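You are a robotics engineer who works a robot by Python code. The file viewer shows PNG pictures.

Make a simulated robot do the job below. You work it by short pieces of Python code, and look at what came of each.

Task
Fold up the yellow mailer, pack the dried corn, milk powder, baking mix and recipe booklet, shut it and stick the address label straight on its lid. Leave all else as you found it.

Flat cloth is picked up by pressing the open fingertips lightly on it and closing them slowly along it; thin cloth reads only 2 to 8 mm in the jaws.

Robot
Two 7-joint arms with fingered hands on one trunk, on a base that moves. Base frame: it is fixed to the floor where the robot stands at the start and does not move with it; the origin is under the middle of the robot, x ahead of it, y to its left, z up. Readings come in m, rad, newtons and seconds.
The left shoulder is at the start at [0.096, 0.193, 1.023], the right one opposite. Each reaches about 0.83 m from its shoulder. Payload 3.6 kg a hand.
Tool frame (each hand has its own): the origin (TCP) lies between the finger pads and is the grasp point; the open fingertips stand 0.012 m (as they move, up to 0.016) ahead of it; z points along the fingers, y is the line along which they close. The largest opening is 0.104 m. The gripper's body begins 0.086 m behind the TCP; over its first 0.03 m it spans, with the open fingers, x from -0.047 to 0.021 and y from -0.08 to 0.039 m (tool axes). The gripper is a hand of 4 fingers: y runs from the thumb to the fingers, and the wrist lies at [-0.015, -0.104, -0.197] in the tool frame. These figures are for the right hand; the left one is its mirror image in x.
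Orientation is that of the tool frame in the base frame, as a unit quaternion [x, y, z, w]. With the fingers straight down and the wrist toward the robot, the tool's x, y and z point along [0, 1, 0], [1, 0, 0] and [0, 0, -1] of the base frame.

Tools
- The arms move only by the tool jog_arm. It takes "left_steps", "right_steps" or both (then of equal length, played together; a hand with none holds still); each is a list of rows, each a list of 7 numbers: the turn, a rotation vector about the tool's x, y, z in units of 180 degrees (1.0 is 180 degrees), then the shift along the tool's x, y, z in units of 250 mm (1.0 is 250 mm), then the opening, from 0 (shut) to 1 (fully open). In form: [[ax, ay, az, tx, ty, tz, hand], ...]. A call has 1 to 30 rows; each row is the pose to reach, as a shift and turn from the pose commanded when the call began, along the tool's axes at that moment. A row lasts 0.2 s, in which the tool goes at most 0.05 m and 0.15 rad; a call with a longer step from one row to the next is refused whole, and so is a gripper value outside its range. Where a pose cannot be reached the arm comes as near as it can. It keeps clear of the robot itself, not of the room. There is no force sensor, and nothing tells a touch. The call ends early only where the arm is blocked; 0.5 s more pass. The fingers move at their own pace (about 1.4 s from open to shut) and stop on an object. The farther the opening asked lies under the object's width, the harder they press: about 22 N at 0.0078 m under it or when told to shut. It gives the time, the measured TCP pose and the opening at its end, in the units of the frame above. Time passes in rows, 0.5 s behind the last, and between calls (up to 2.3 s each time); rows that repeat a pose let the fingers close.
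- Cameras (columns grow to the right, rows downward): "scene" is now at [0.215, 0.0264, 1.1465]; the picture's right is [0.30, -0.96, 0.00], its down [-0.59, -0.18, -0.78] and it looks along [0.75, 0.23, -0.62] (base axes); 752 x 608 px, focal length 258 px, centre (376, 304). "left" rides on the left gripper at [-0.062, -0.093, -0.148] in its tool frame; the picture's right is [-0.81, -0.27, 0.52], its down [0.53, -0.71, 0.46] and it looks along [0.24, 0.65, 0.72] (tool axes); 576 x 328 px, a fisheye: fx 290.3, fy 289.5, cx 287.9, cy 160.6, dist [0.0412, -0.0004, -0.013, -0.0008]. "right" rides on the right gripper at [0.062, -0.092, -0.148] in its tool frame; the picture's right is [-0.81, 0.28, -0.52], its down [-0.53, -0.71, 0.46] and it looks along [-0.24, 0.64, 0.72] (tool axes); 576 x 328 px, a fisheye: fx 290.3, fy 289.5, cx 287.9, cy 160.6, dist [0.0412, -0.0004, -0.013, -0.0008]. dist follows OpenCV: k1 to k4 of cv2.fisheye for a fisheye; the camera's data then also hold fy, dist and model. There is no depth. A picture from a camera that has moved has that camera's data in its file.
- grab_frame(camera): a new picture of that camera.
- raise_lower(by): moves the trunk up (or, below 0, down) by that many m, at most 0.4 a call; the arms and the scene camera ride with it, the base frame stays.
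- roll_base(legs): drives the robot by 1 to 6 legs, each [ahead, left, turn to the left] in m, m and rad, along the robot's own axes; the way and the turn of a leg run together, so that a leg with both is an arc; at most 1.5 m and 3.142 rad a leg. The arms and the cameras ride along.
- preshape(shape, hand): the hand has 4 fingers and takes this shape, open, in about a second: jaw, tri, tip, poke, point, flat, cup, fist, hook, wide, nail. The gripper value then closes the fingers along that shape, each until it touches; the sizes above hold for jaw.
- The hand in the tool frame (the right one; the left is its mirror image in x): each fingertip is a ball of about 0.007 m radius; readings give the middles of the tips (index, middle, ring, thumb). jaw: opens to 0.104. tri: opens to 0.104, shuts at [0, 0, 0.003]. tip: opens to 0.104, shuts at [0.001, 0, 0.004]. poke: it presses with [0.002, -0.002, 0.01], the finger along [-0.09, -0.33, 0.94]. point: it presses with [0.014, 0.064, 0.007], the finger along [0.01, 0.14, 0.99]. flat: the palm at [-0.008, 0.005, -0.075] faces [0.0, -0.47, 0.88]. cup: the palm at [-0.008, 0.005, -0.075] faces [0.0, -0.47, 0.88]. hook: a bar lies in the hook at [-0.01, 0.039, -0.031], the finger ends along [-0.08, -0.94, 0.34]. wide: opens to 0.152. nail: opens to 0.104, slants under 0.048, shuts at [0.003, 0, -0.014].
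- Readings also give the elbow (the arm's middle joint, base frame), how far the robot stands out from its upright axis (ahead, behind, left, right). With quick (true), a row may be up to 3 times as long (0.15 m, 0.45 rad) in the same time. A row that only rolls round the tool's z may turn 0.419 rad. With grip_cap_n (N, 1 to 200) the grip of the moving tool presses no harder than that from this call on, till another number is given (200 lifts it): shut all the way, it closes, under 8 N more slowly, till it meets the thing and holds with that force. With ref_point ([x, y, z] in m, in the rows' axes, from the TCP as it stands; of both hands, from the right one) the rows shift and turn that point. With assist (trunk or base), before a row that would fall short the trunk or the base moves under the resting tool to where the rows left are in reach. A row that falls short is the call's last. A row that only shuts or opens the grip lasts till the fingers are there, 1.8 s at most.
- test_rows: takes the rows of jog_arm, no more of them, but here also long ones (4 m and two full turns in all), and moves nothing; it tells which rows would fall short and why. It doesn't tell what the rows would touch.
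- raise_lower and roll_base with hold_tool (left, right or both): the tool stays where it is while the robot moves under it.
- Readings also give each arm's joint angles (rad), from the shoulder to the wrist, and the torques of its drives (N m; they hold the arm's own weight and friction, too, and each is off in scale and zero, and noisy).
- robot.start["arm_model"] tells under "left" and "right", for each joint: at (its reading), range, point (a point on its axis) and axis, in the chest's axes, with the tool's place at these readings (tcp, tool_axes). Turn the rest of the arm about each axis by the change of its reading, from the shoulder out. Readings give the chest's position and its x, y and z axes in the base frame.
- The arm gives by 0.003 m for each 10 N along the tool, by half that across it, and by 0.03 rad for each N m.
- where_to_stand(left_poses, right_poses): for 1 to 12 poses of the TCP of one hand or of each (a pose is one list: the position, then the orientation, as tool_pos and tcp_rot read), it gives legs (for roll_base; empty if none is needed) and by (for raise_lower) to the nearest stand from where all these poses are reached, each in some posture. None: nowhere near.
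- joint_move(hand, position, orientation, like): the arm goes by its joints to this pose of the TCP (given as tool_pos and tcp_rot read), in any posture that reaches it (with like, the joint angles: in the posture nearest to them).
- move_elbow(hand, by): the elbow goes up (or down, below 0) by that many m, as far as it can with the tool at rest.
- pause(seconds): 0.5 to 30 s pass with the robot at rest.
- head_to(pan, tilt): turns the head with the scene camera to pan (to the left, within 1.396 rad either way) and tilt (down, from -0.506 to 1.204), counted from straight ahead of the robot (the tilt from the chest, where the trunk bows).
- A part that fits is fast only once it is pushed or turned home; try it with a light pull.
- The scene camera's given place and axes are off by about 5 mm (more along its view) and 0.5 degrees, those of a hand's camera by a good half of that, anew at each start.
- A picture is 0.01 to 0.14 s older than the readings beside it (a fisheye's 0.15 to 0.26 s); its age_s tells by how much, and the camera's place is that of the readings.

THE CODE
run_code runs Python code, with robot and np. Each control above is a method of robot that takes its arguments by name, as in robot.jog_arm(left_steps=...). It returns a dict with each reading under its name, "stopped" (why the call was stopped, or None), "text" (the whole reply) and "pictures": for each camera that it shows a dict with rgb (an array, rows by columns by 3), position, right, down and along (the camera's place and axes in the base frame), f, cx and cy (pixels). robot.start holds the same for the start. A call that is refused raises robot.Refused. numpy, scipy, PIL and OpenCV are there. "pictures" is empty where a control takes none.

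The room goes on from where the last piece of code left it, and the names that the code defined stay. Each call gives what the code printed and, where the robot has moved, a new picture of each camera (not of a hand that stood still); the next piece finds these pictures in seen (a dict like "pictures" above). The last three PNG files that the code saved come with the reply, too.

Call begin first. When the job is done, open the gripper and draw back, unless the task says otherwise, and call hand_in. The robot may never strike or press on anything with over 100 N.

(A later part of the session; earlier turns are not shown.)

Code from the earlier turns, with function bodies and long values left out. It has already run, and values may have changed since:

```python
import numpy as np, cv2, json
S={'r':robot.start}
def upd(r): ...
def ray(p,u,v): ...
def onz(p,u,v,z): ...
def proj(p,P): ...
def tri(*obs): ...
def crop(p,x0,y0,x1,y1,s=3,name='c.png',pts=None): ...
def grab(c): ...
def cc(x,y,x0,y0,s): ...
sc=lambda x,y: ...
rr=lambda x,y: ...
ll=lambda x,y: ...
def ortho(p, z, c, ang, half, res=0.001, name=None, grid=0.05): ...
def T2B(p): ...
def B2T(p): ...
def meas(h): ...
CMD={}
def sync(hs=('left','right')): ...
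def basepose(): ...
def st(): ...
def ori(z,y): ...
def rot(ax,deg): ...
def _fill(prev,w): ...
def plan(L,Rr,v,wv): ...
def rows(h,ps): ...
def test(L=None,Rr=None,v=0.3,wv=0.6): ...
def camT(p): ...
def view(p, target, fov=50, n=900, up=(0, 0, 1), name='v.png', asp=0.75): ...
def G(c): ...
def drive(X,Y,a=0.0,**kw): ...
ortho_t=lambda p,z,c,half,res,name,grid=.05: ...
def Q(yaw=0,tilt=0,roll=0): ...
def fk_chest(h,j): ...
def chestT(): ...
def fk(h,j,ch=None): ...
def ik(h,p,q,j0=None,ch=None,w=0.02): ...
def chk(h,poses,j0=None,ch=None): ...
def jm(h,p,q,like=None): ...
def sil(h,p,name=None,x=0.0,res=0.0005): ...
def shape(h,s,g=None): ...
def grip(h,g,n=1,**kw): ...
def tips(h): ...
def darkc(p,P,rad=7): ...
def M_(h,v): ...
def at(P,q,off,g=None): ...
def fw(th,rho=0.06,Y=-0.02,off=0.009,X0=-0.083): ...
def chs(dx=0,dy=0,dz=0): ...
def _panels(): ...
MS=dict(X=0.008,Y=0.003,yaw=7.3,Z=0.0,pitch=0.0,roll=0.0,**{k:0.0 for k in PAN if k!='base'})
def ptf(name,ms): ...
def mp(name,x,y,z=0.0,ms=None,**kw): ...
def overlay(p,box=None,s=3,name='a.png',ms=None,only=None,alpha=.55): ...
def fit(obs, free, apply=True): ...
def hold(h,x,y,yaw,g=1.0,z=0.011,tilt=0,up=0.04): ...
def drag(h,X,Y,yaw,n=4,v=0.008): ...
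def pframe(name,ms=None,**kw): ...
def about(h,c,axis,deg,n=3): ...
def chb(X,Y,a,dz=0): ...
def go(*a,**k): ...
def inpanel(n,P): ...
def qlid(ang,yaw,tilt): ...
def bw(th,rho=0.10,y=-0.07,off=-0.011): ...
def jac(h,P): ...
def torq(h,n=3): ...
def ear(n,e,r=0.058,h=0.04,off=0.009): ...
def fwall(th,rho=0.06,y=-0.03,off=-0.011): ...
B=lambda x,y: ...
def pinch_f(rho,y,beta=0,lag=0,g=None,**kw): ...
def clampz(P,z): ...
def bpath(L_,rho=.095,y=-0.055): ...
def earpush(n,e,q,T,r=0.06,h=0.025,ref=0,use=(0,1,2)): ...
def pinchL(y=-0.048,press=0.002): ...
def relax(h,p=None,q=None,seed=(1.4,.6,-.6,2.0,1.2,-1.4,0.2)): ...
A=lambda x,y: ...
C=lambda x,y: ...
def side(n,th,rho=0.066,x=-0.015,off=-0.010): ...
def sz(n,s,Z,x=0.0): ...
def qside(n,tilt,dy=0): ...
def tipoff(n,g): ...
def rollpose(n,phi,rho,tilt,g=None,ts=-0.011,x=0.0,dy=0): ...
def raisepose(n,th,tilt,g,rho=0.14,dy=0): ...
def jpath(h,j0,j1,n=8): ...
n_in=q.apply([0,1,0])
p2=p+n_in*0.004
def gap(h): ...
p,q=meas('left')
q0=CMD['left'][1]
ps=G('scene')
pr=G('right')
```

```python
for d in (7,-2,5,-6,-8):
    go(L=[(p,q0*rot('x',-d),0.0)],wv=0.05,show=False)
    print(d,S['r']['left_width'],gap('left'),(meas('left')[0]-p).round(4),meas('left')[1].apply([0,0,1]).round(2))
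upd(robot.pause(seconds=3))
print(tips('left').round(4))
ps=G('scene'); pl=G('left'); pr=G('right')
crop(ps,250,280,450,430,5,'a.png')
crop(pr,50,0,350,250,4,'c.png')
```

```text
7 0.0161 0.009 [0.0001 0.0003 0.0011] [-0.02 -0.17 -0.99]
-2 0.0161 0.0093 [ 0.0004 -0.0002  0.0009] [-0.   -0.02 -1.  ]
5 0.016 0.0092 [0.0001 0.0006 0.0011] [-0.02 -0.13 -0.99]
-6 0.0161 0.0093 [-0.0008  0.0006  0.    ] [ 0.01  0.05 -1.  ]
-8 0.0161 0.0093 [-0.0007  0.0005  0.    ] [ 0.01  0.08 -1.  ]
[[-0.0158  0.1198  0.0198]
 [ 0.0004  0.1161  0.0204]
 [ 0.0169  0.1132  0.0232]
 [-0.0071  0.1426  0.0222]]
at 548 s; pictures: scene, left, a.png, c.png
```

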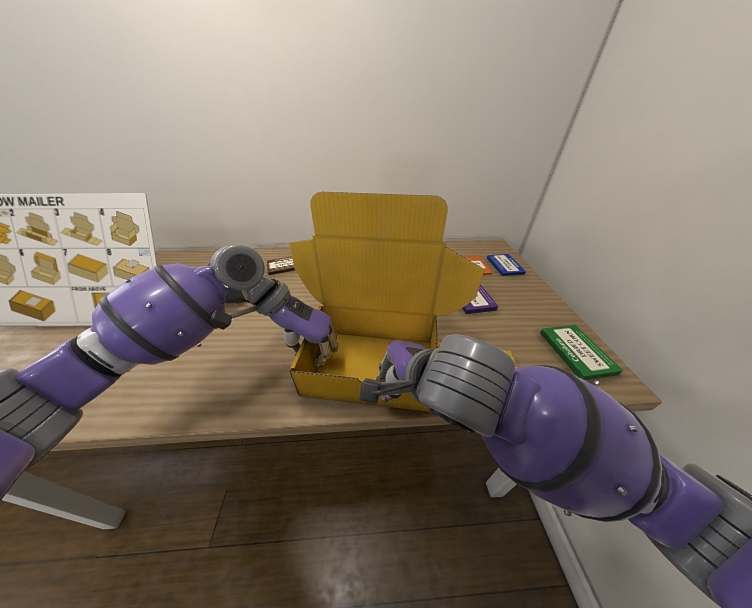

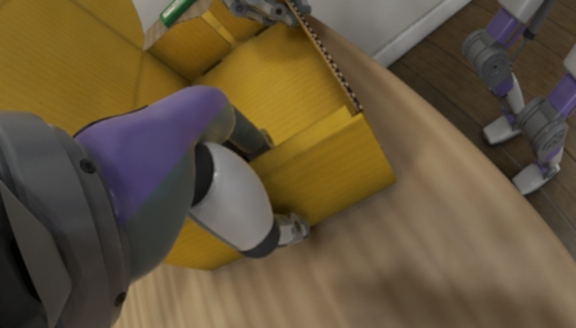

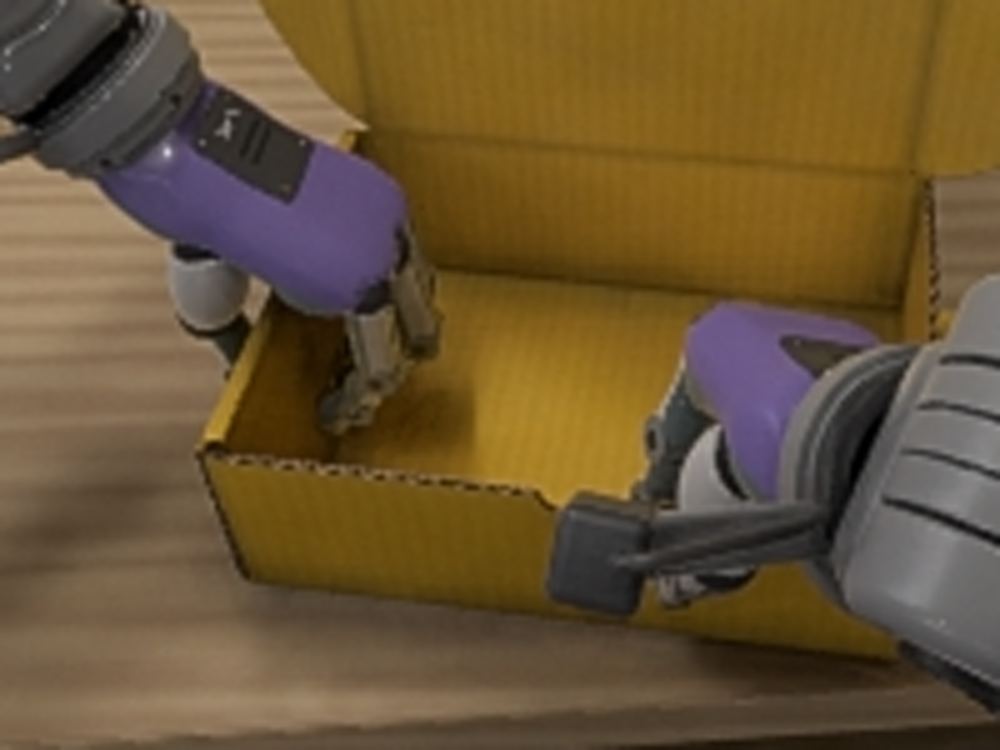

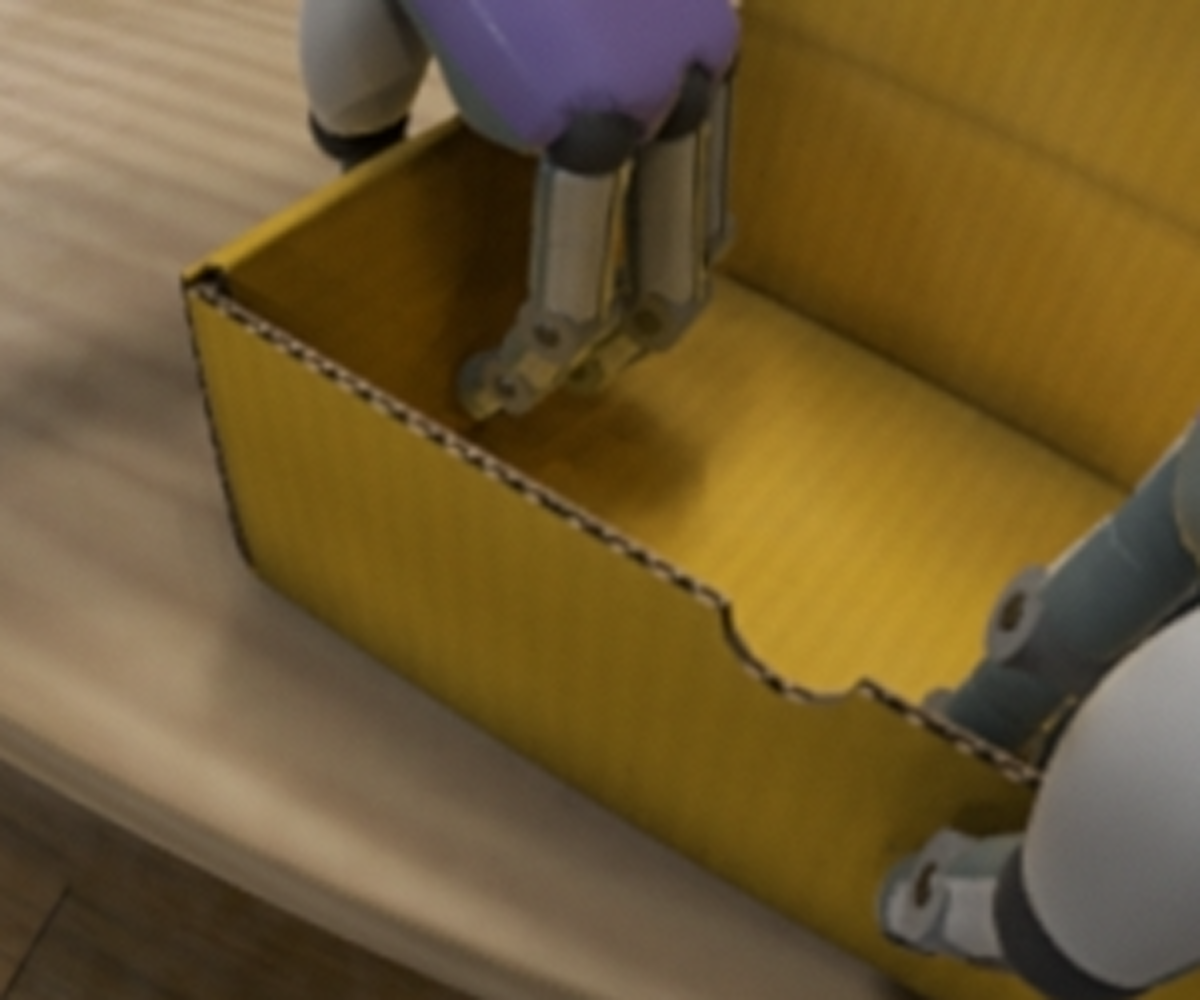

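```python
grip('left',0.5,n=3,grip_cap_n=22)
p,q,g=CMD['left']
go(L=[(p+[0,0,0.03],qside('L',2),0.5),(p+[0,0,0.10],qside('L',5),0.5),(p+[-0.02,0.06,0.12],qside('L',12,10),0.5)],v=0.02)
ps=G('scene'); pl=G('left'); pr=G('right')
crop(ps,250,280,450,430,5,'a.png')
crop(pr,50,0,350,250,4,'c.png')
```

```text
L p [-0.0295  0.1861  0.1434] err [-0.0011 -0.0029  0.0005] 0.3deg y [ 0.01 -0.98  0.21] z [ 0.   -0.21 -0.98] w 0.0519 elb [-0.25  0.48  0.24] j [ 1.06  1.25 -0.31  1.87  2.02 -1.3  -0.88]
R p [-0.1055 -0.0081  0.0489] err [-0.0001 -0.0009  0.0005] 0.5deg y [ 1.   -0.05  0.  ] z [ 0.02  0.26 -0.97] w 0.0 elb [-0.32 -0.31  0.12] j [ 1.33  0.4  -1.09  2.24  0.46 -1.61  1.24]
base (array([-0.5297,  0.0499]), np.float64(-0.2640196028455958)) trunk [-0.351, 0.185] t 552.6
at 553 s; pictures: scene, left, a.png, c.png
```

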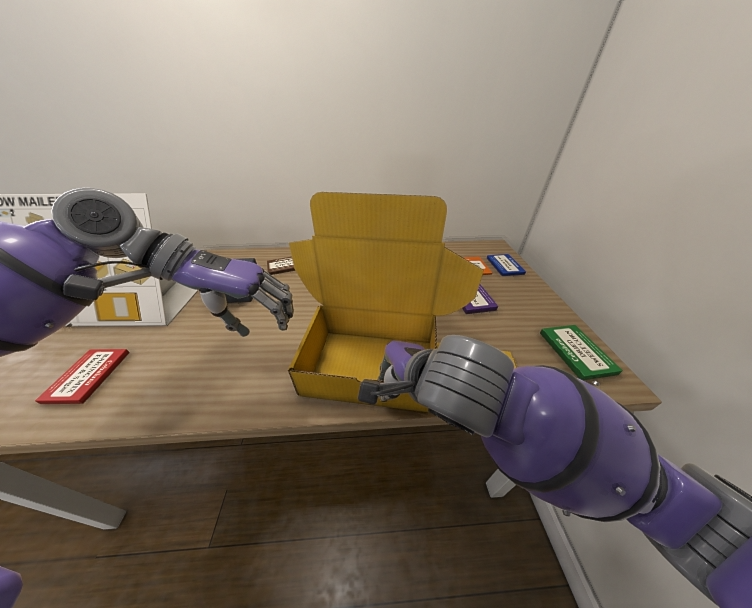

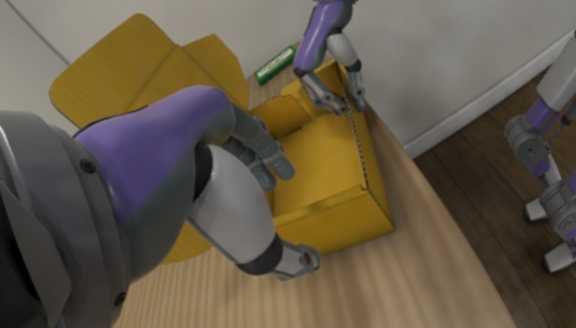

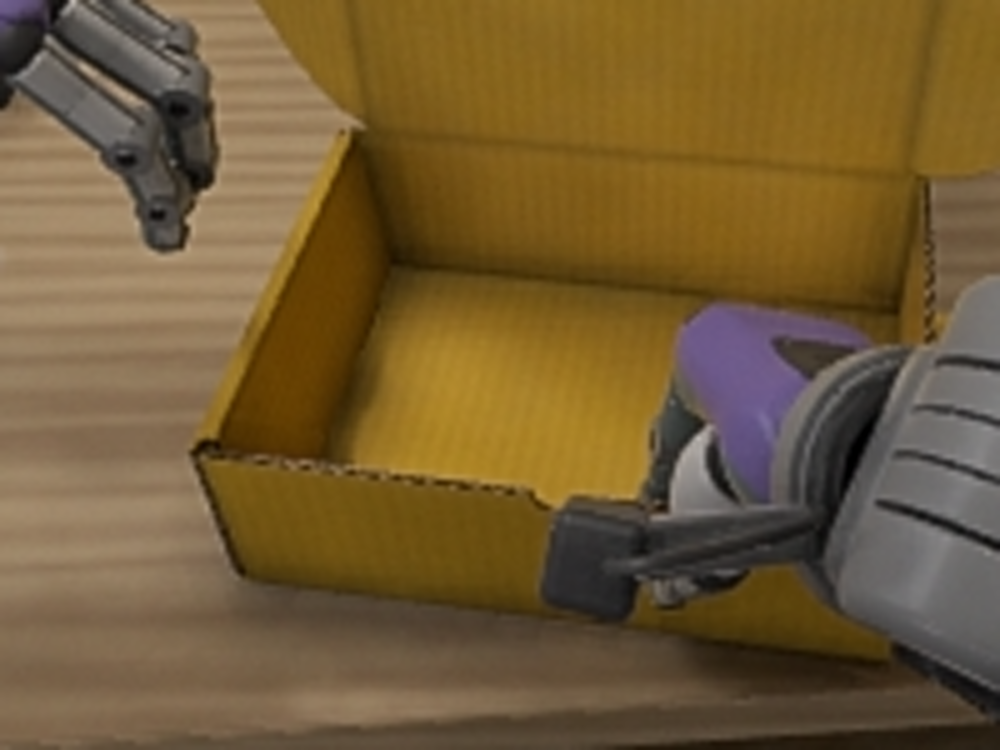

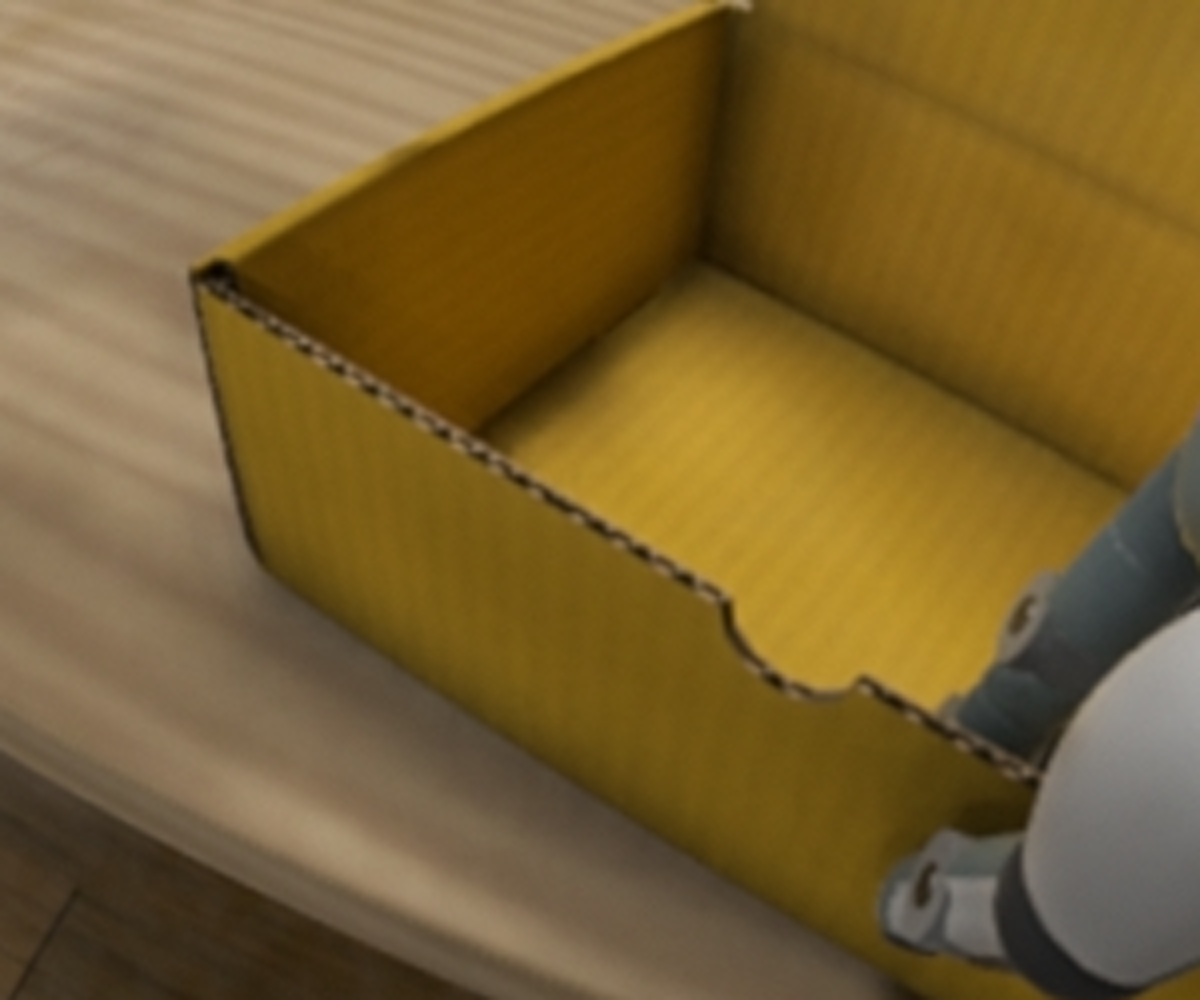

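```python
MS.update(sL=90,iL=90,oL=90,f=90,b=90,efL=90,ebL=90)
obs=[(ps,*cc(243,576,250,280,5),'oL',-.082,.125),(ps,*cc(193,453,250,280,5),'oL',-.082,.2065),(ps,*cc(897,313,250,280,5),'base',.08,-.122),(ps,*cc(915,178,250,280,5),'lid',.1605,-.1135),(ps,*cc(365,130,250,280,5),'lid',.1605,.1135),
(pl,394,231,'oL',-.082,.125),(pl,366,189,'oL',-.082,.2065)]
fit(obs,['X','Y','yaw','b'])
overlay(ps,(250,280,450,430),5,'a.png',only=['base','f','b','oL','sL','iL'])
overlay(pl,(250,100,430,280),6,'b.png',only=['base','f','b','oL','sL','iL']); overlay(pr,(80,0,260,160),6,'c.png',only=['base','f','b','oL','sL','iL'])
```

```text
{'X': -0.0165, 'Y': 0.0088, 'yaw': -11.0856, 'b': 87.6245} res [-0.5  0.6 -0.2 -1.1  0.5  0.8 -2.1  0.1  0.7  0.3  0.6 -0.6 -1.  -0.3]
at 553 s; pictures: a.png, b.png, c.png
```

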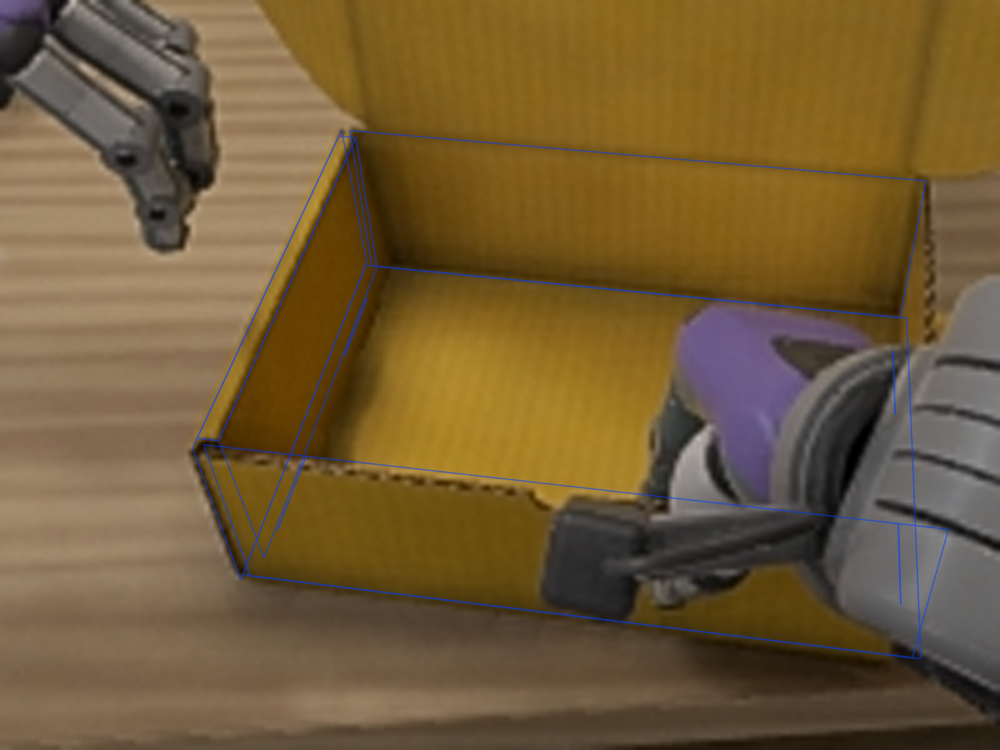

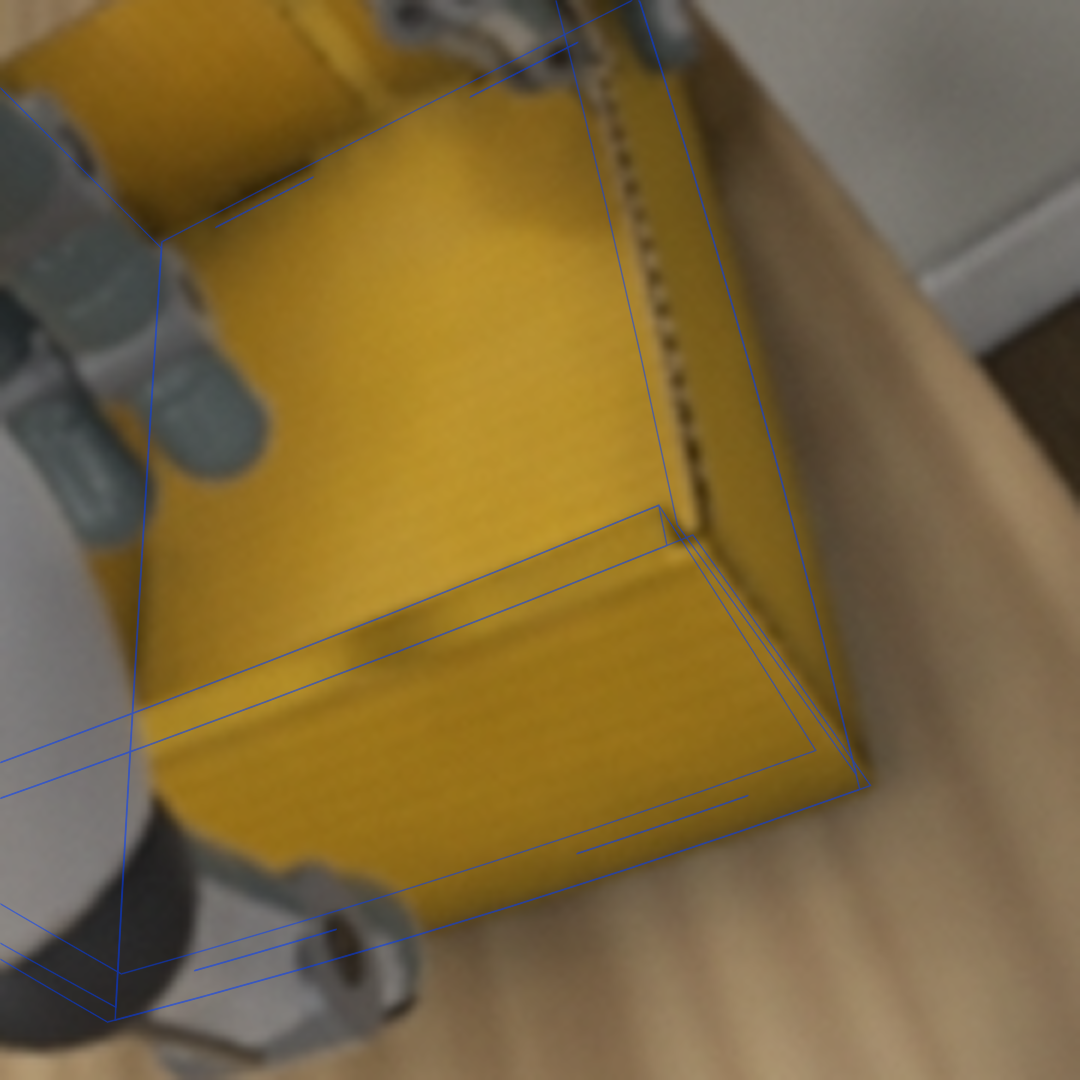

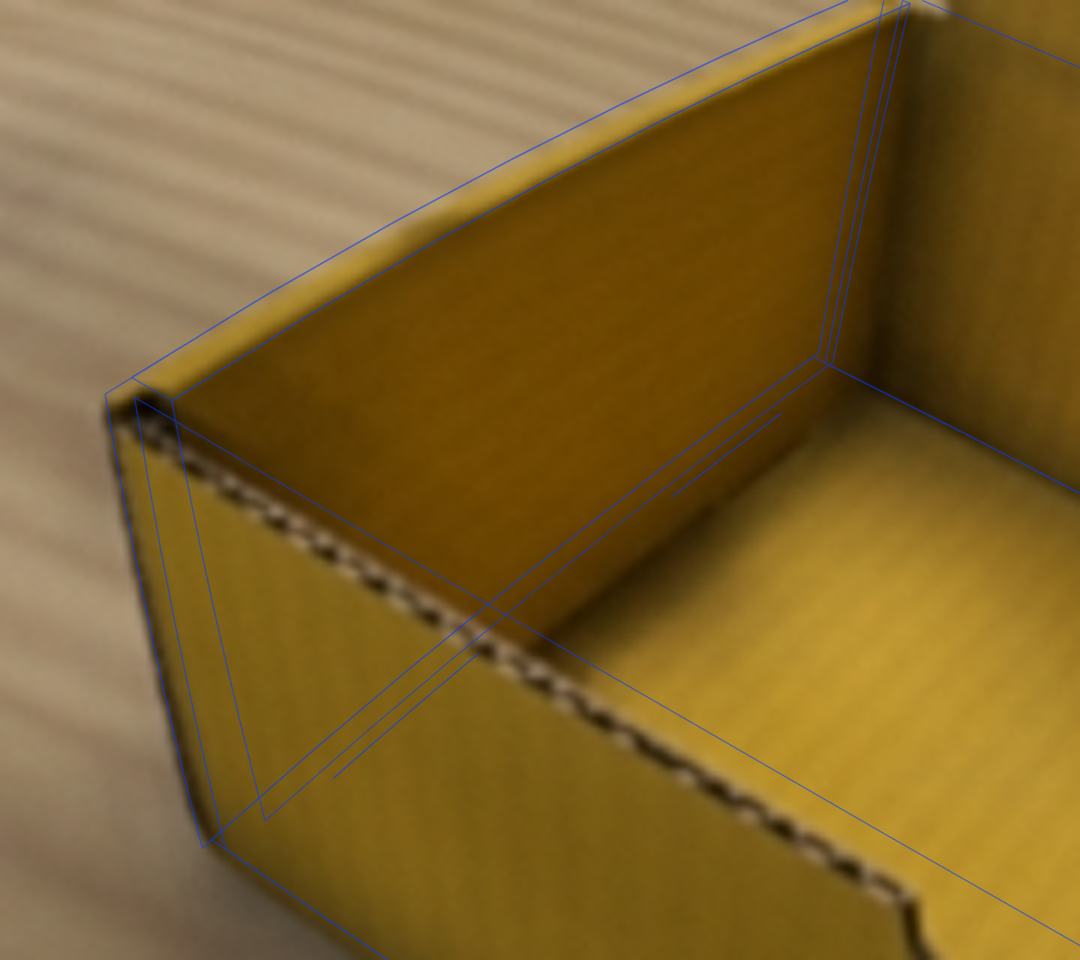

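```python
pr0=pr; ps0=ps
q=qside('L',0)
def strippose(n,Z,s=0.005,x=0.0): return at(sz(n,s,Z+0.007,x),qside(n,0),tipoff(n,0),0.0)
go(L=[strippose('L',0.11)],v=0.02,show=False); grip('left',0,n=2)
for Z in (0.092,0.089,0.086,0.083,0.080,0.077):
    go(L=[strippose('L',Z)],v=0.005,show=False); print(Z,'tips bottom',(tips('left')[:,2]-0.007).round(4),'err',(meas('left')[0]-CMD['left'][0]).round(4))
ps=G('scene'); pl=G('left'); pr=G('right')
a=crop(pr0,80,0,260,160,4,'a.png'); b=crop(pr,80,0,260,160,4,'c.png')
```

```text
0.092 tips bottom [0.0927 0.0934 0.0966 0.0955] err [-0.0015 -0.0014  0.0013]
0.089 tips bottom [0.0887 0.0894 0.0926 0.0915] err [-0.0002 -0.0041  0.0003]
0.086 tips bottom [0.0867 0.0874 0.0906 0.0895] err [-0.0014 -0.0023  0.0013]
0.083 tips bottom [0.0836 0.0843 0.087  0.0864] err [-0.0005 -0.0023  0.0012]
0.08 tips bottom [0.0846 0.0854 0.0886 0.0863] err [-0.0016 -0.0033  0.0053]
0.077 tips bottom [0.0843 0.085  0.0889 0.0865] err [-0.0014 -0.0038  0.0079]
at 559 s; pictures: scene, left, a.png, c.png
```

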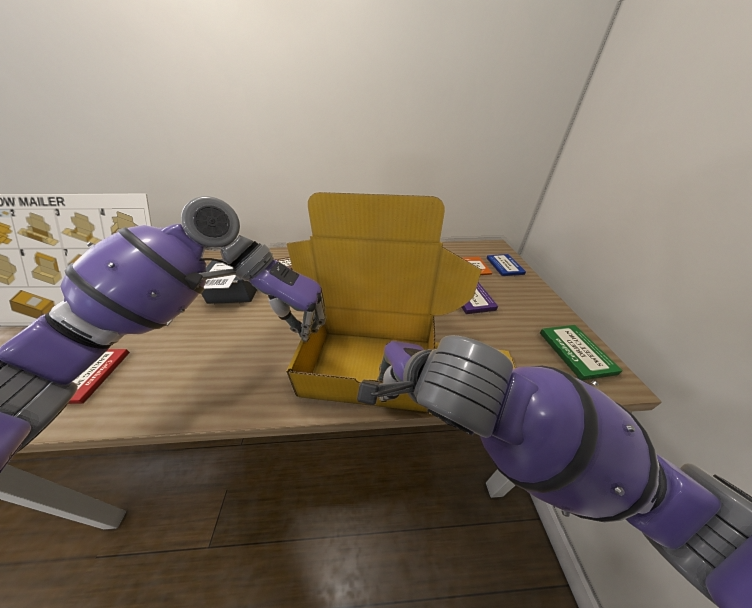

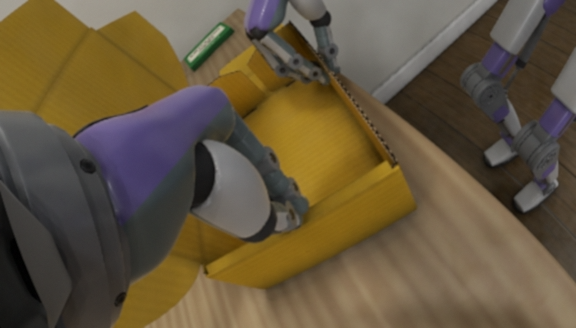

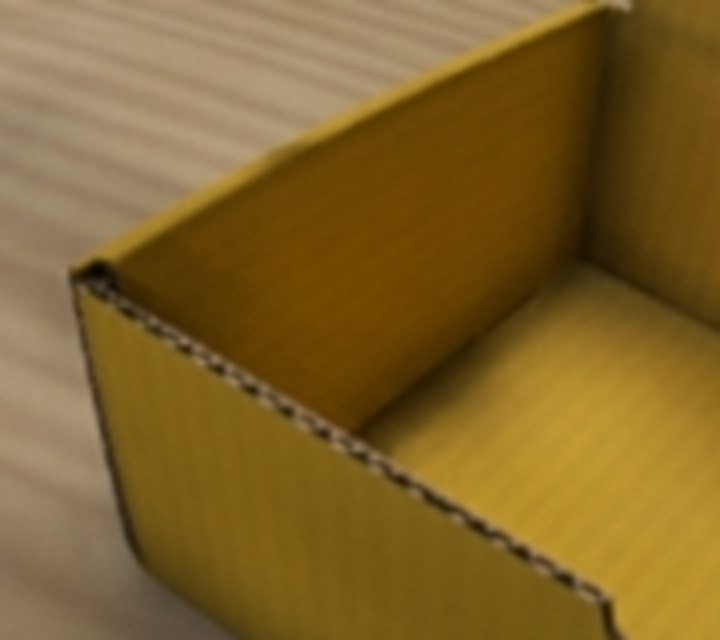

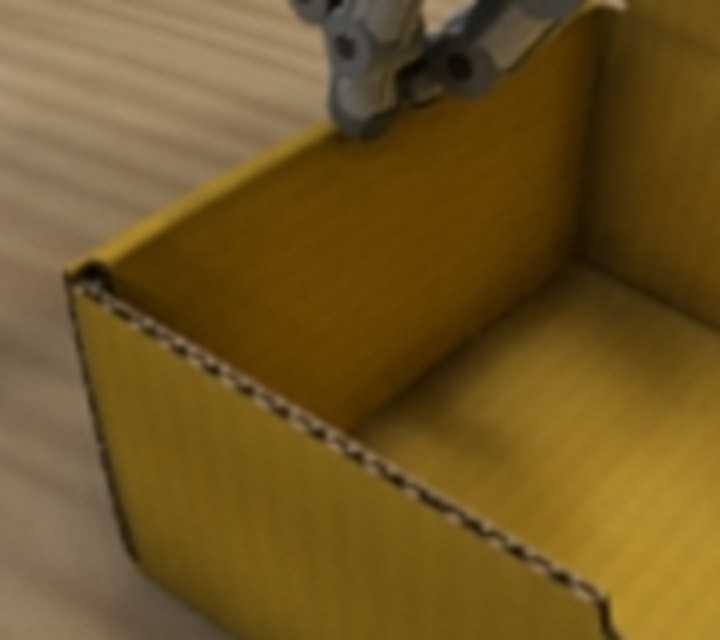

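```python
p,q,g=CMD['left']
go(L=[(p+[0,0,0.04],q,0.0),(np.array([-0.12,0.30,0.17]),Q(-55,10),0.4)],v=0.025,show=False)
p,q,g=CMD['right']; go(Rr=[(p+[0,0,0.003],q)],v=0.003,show=False)
drag('right',-0.02,0.05,-17,n=4,v=0.008)
grip('right',0.45,n=2)
p,q,g=CMD['right']; go(Rr=[(p-q.apply([0,0,0.06]),q)],v=0.02)
ps=G('scene'); overlay(ps,(200,160,560,460),3,'a.png')
```

```text
L p [-0.1201  0.2963  0.1716] err [-0.0001 -0.0037  0.0016] 0.6deg y [ 0.57 -0.8   0.18] z [ 0.1  -0.15 -0.98] w 0.0401 elb [-0.45  0.51  0.43] j [ 1.44  2.22 -1.09  2.31  2.52 -0.63 -1.  ]
R p [-0.1113  0.0294  0.11  ] err [0.0011 0.0016 0.0006] 0.5deg y [ 0.99 -0.16  0.  ] z [ 0.04  0.26 -0.97] w 0.0448 elb [-0.26 -0.27  0.15] j [ 1.52  0.23 -1.13  2.26  0.53 -1.87  1.47]
base (array([-0.5297,  0.0499]), np.float64(-0.2640196028455958)) trunk [-0.351, 0.185] t 567.1
at 567 s; pictures: scene, right, left, a.png
```

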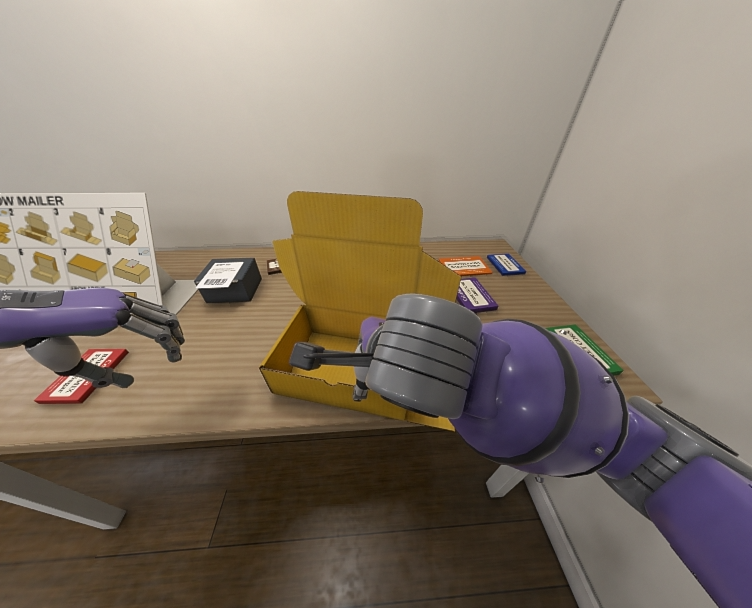

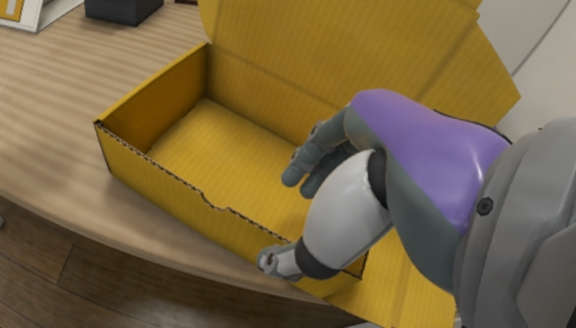

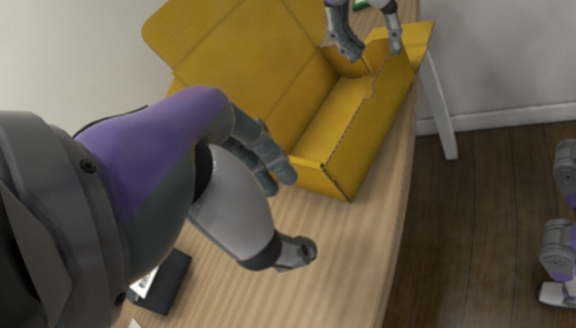

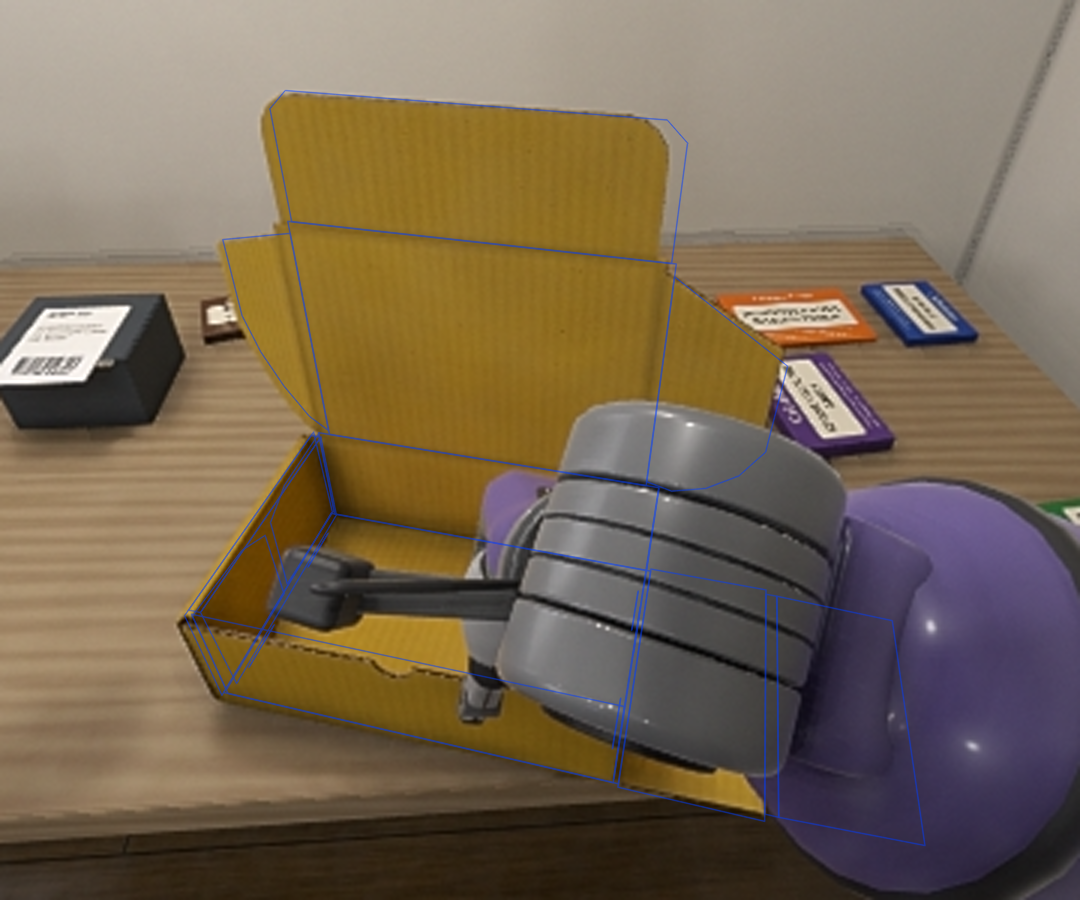

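```python
MS.update(X=-0.023,Y=0.053,yaw=-16.5)
qv=rot('z',MS['yaw'])*Q(62,12)
pv=mp('base',0.02,0.065); pv[2]=0.045
pu=mp('base',-0.02,0.03); pu[2]=0.125
chk('right',[(pu,qv),(pv,qv)])
print(test(Rr=[(pu,qv,0.0),(pv,qv,0.0)]))
```

```text
r [-0.034  0.087  0.125] e 0.0000 0.0 j [ 1.65  0.21 -1.14  1.88  0.86 -1.2   0.41] marg 0.61 elb [-0.24 -0.27  0.19] wr [-0.12 -0.03  0.3 ]
r [0.015 0.11  0.045] e 0.0000 0.0 j [ 1.57  0.11 -1.22  1.57  0.8  -0.98  0.27] marg 0.51 elb [-0.24 -0.23  0.16] wr [-0.08 -0.    0.22]
every row is in reach
right fingertips at the last pose, as now bent (base frame): [[0.639, 0.121, 0.849], [0.656, 0.121, 0.849], [0.673, 0.12, 0.853], [0.643, 0.061, 0.837]]
{'stopped': None, 'text': 'every row is in reach\nright fingertips at the last pose, as now bent (base frame): [[0.639, 0.121, 0.849], [0.656, 0.121, 0.849], [0.673, 0.12, 0.853], [0.643, 0.061, 0.837]]', 'every row is in reach': '', 'right fingertips at the last pose, as now bent (base frame)': [[0.639, 0.121, 0.849], [0.656, 0.121, 0.849], [0.673, 0.12, 0.853], [0.643, 0.061, 0.837]], 'pictures': {}}
at 567 s; pictures: scene
```

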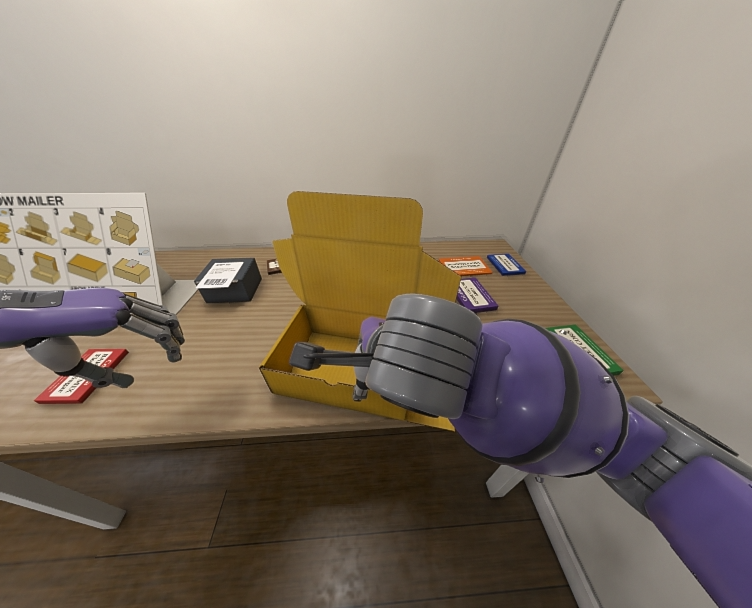

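```python
pv=mp('base',0.0,0.07); pv[2]=0.04
pu=mp('base',-0.025,0.04); pu[2]=0.125
go(Rr=[(pu,qv,0.0),(pv,qv,0.0)],v=0.02)
pr=G('right')
V=view(pr,mp('base',-0.02,0.118),fov=45,n=1100,name='v.png')
overlay(V,None,1,'a.png',only=['base','f','b','oL','sL','iL'])
```

```text
L p [-0.12    0.2964  0.1716] err [ 0.     -0.0036  0.0016] 0.6deg y [ 0.57 -0.8   0.18] z [ 0.1  -0.15 -0.98] w 0.0401 elb [-0.45  0.5   0.43] j [ 1.44  2.22 -1.09  2.31  2.52 -0.62 -1.  ]
R p [-0.0033  0.1207  0.04  ] err [-0.0002  0.0006 -0.    ] 0.2deg y [0.68 0.7  0.21] z [ 0.15  0.15 -0.98] w 0.0 elb [-0.24 -0.24  0.17] j [ 1.6   0.12 -1.31  1.63  0.76 -0.96  0.39]
base (array([-0.5297,  0.0499]), np.float64(-0.2640196028455958)) trunk [-0.351, 0.185] t 570.3
at 570 s; pictures: scene, right, v.png, a.png
```

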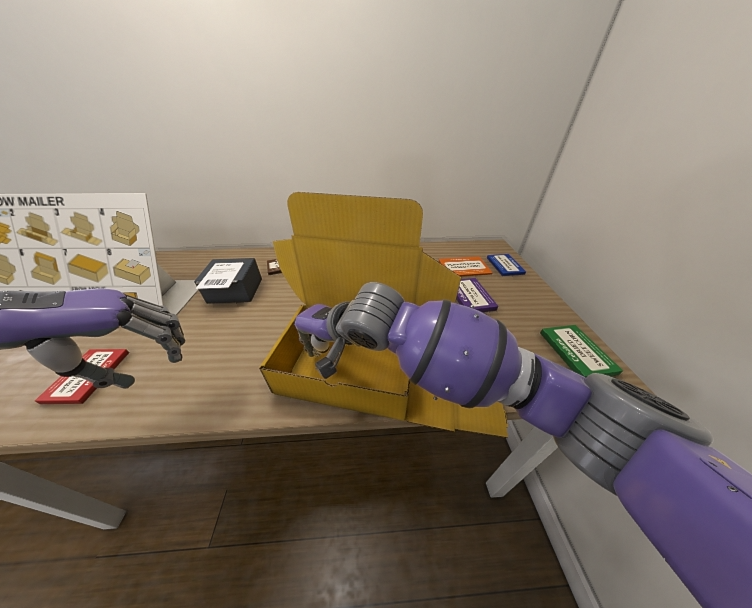

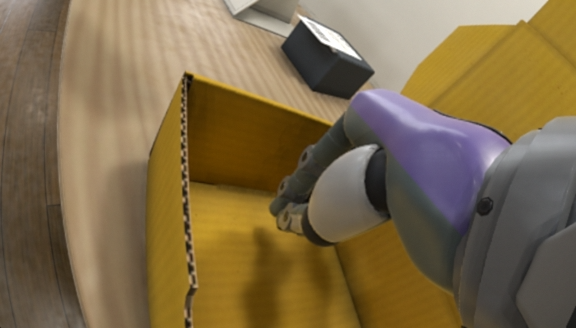

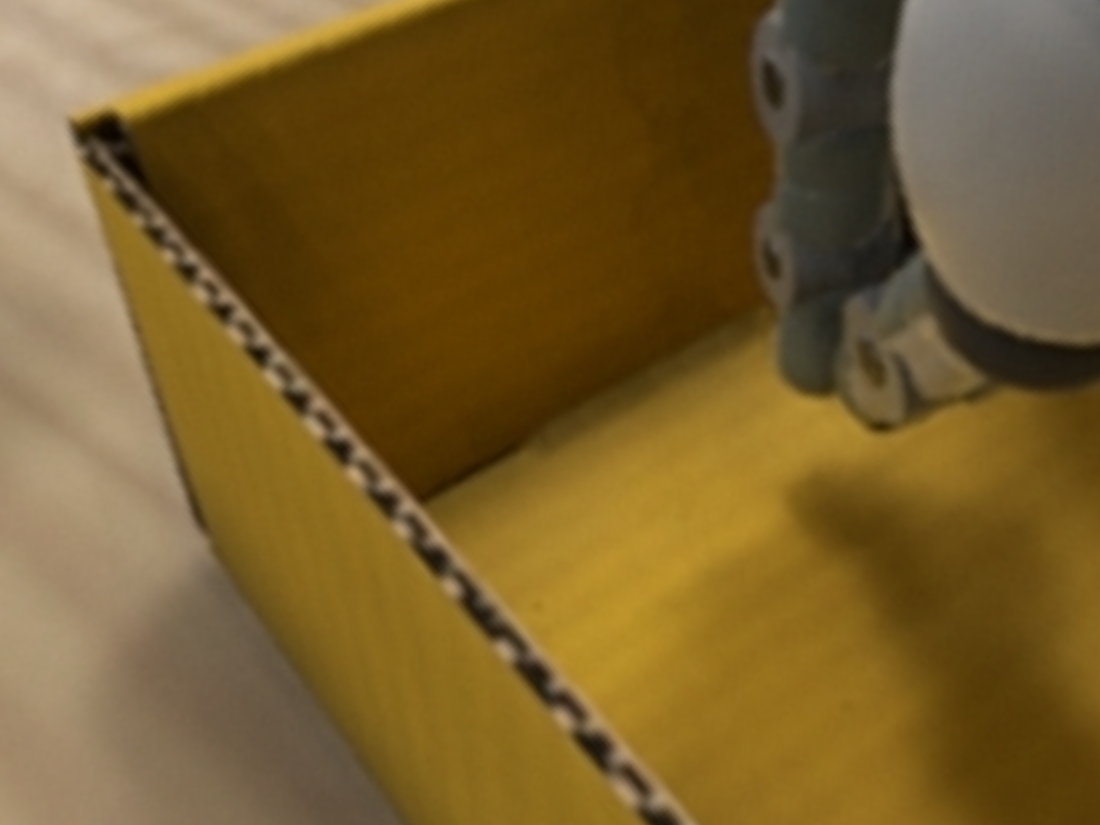

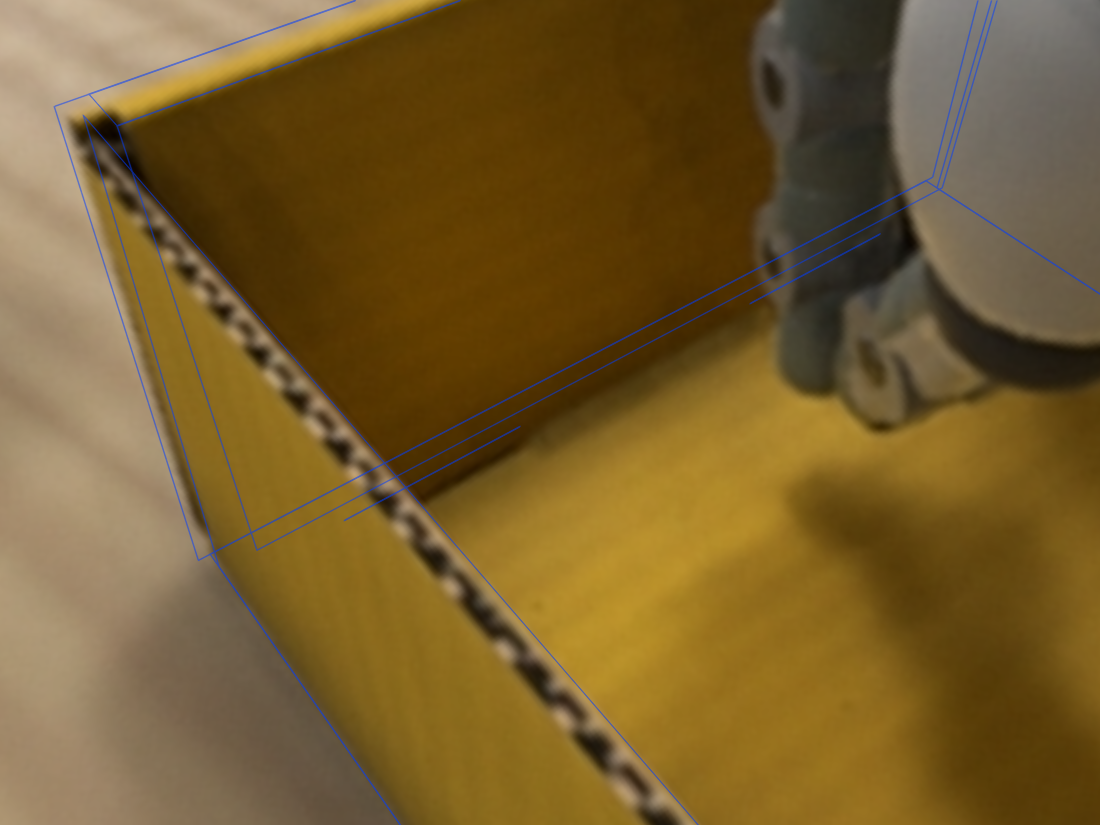

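```python
prL=pr
q2=rot('z',MS['yaw'])*Q(-5,-5)
p2=mp('base',0.0,-0.335); p2[2]=0.045
pm=mp('base',-0.06,-0.10); pm[2]=0.14
pm2=mp('base',-0.03,-0.30); pm2[2]=0.13
chk('right',[(pm,rot('z',MS['yaw'])*Q(30,10)),(pm2,q2),(p2,q2)])
```

```text
r [-0.109 -0.026  0.14 ] e 0.0000 0.0 j [ 1.61  0.43 -1.1   2.38  0.6  -1.72  1.03] marg 0.13 elb [-0.28 -0.33  0.18] wr [-0.24 -0.07  0.32]
r [-0.137 -0.226  0.13 ] e 0.0000 0.0 j [ 1.53  0.86 -0.83  2.35  0.9  -1.88  1.22] marg 0.13 elb [-0.37 -0.42  0.21] wr [-0.22 -0.21  0.34]
r [-0.118 -0.268  0.045] e 0.0000 0.0 j [ 1.34  0.98 -0.9   2.22  0.72 -1.56  1.11] marg 0.30 elb [-0.42 -0.43  0.2 ] wr [-0.2  -0.25  0.25]
at 570 s; pictures: none, as the robot has not moved
```

```python
p,q,g=CMD['right']
pu=mp('base',-0.03,0.04); pu[2]=0.135
go(Rr=[(pu,q),(pm,rot('z',MS['yaw'])*Q(30,10)),(pm2,q2),(p2,q2)],v=0.03)
pr=G('right')
c=mp('base',-0.01,-0.24)
im=ortho(pr,0.004,c[:2],np.radians(MS['yaw']),(0.1,0.08),0.0002,'a.png',grid=0.01)
```

```text
L p [-0.1201  0.2964  0.1717] err [-0.0001 -0.0036  0.0017] 0.6deg y [ 0.57 -0.8   0.18] z [ 0.1  -0.15 -0.98] w 0.0401 elb [-0.45  0.5   0.43] j [ 1.44  2.22 -1.09  2.31  2.52 -0.62 -1.  ]
R p [-0.1166 -0.268   0.0462] err [0.0016 0.0002 0.0012] 0.4deg y [ 0.93 -0.36 -0.09] z [-0.09  0.03 -1.  ] w 0.0 elb [-0.42 -0.44  0.21] j [ 1.44  1.01 -1.01  2.21  0.76 -1.52  1.15]
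base (array([-0.5297,  0.0499]), np.float64(-0.2640196028455958)) trunk [-0.351, 0.185] t 574.8
at 575 s; pictures: scene, right, a.png
```

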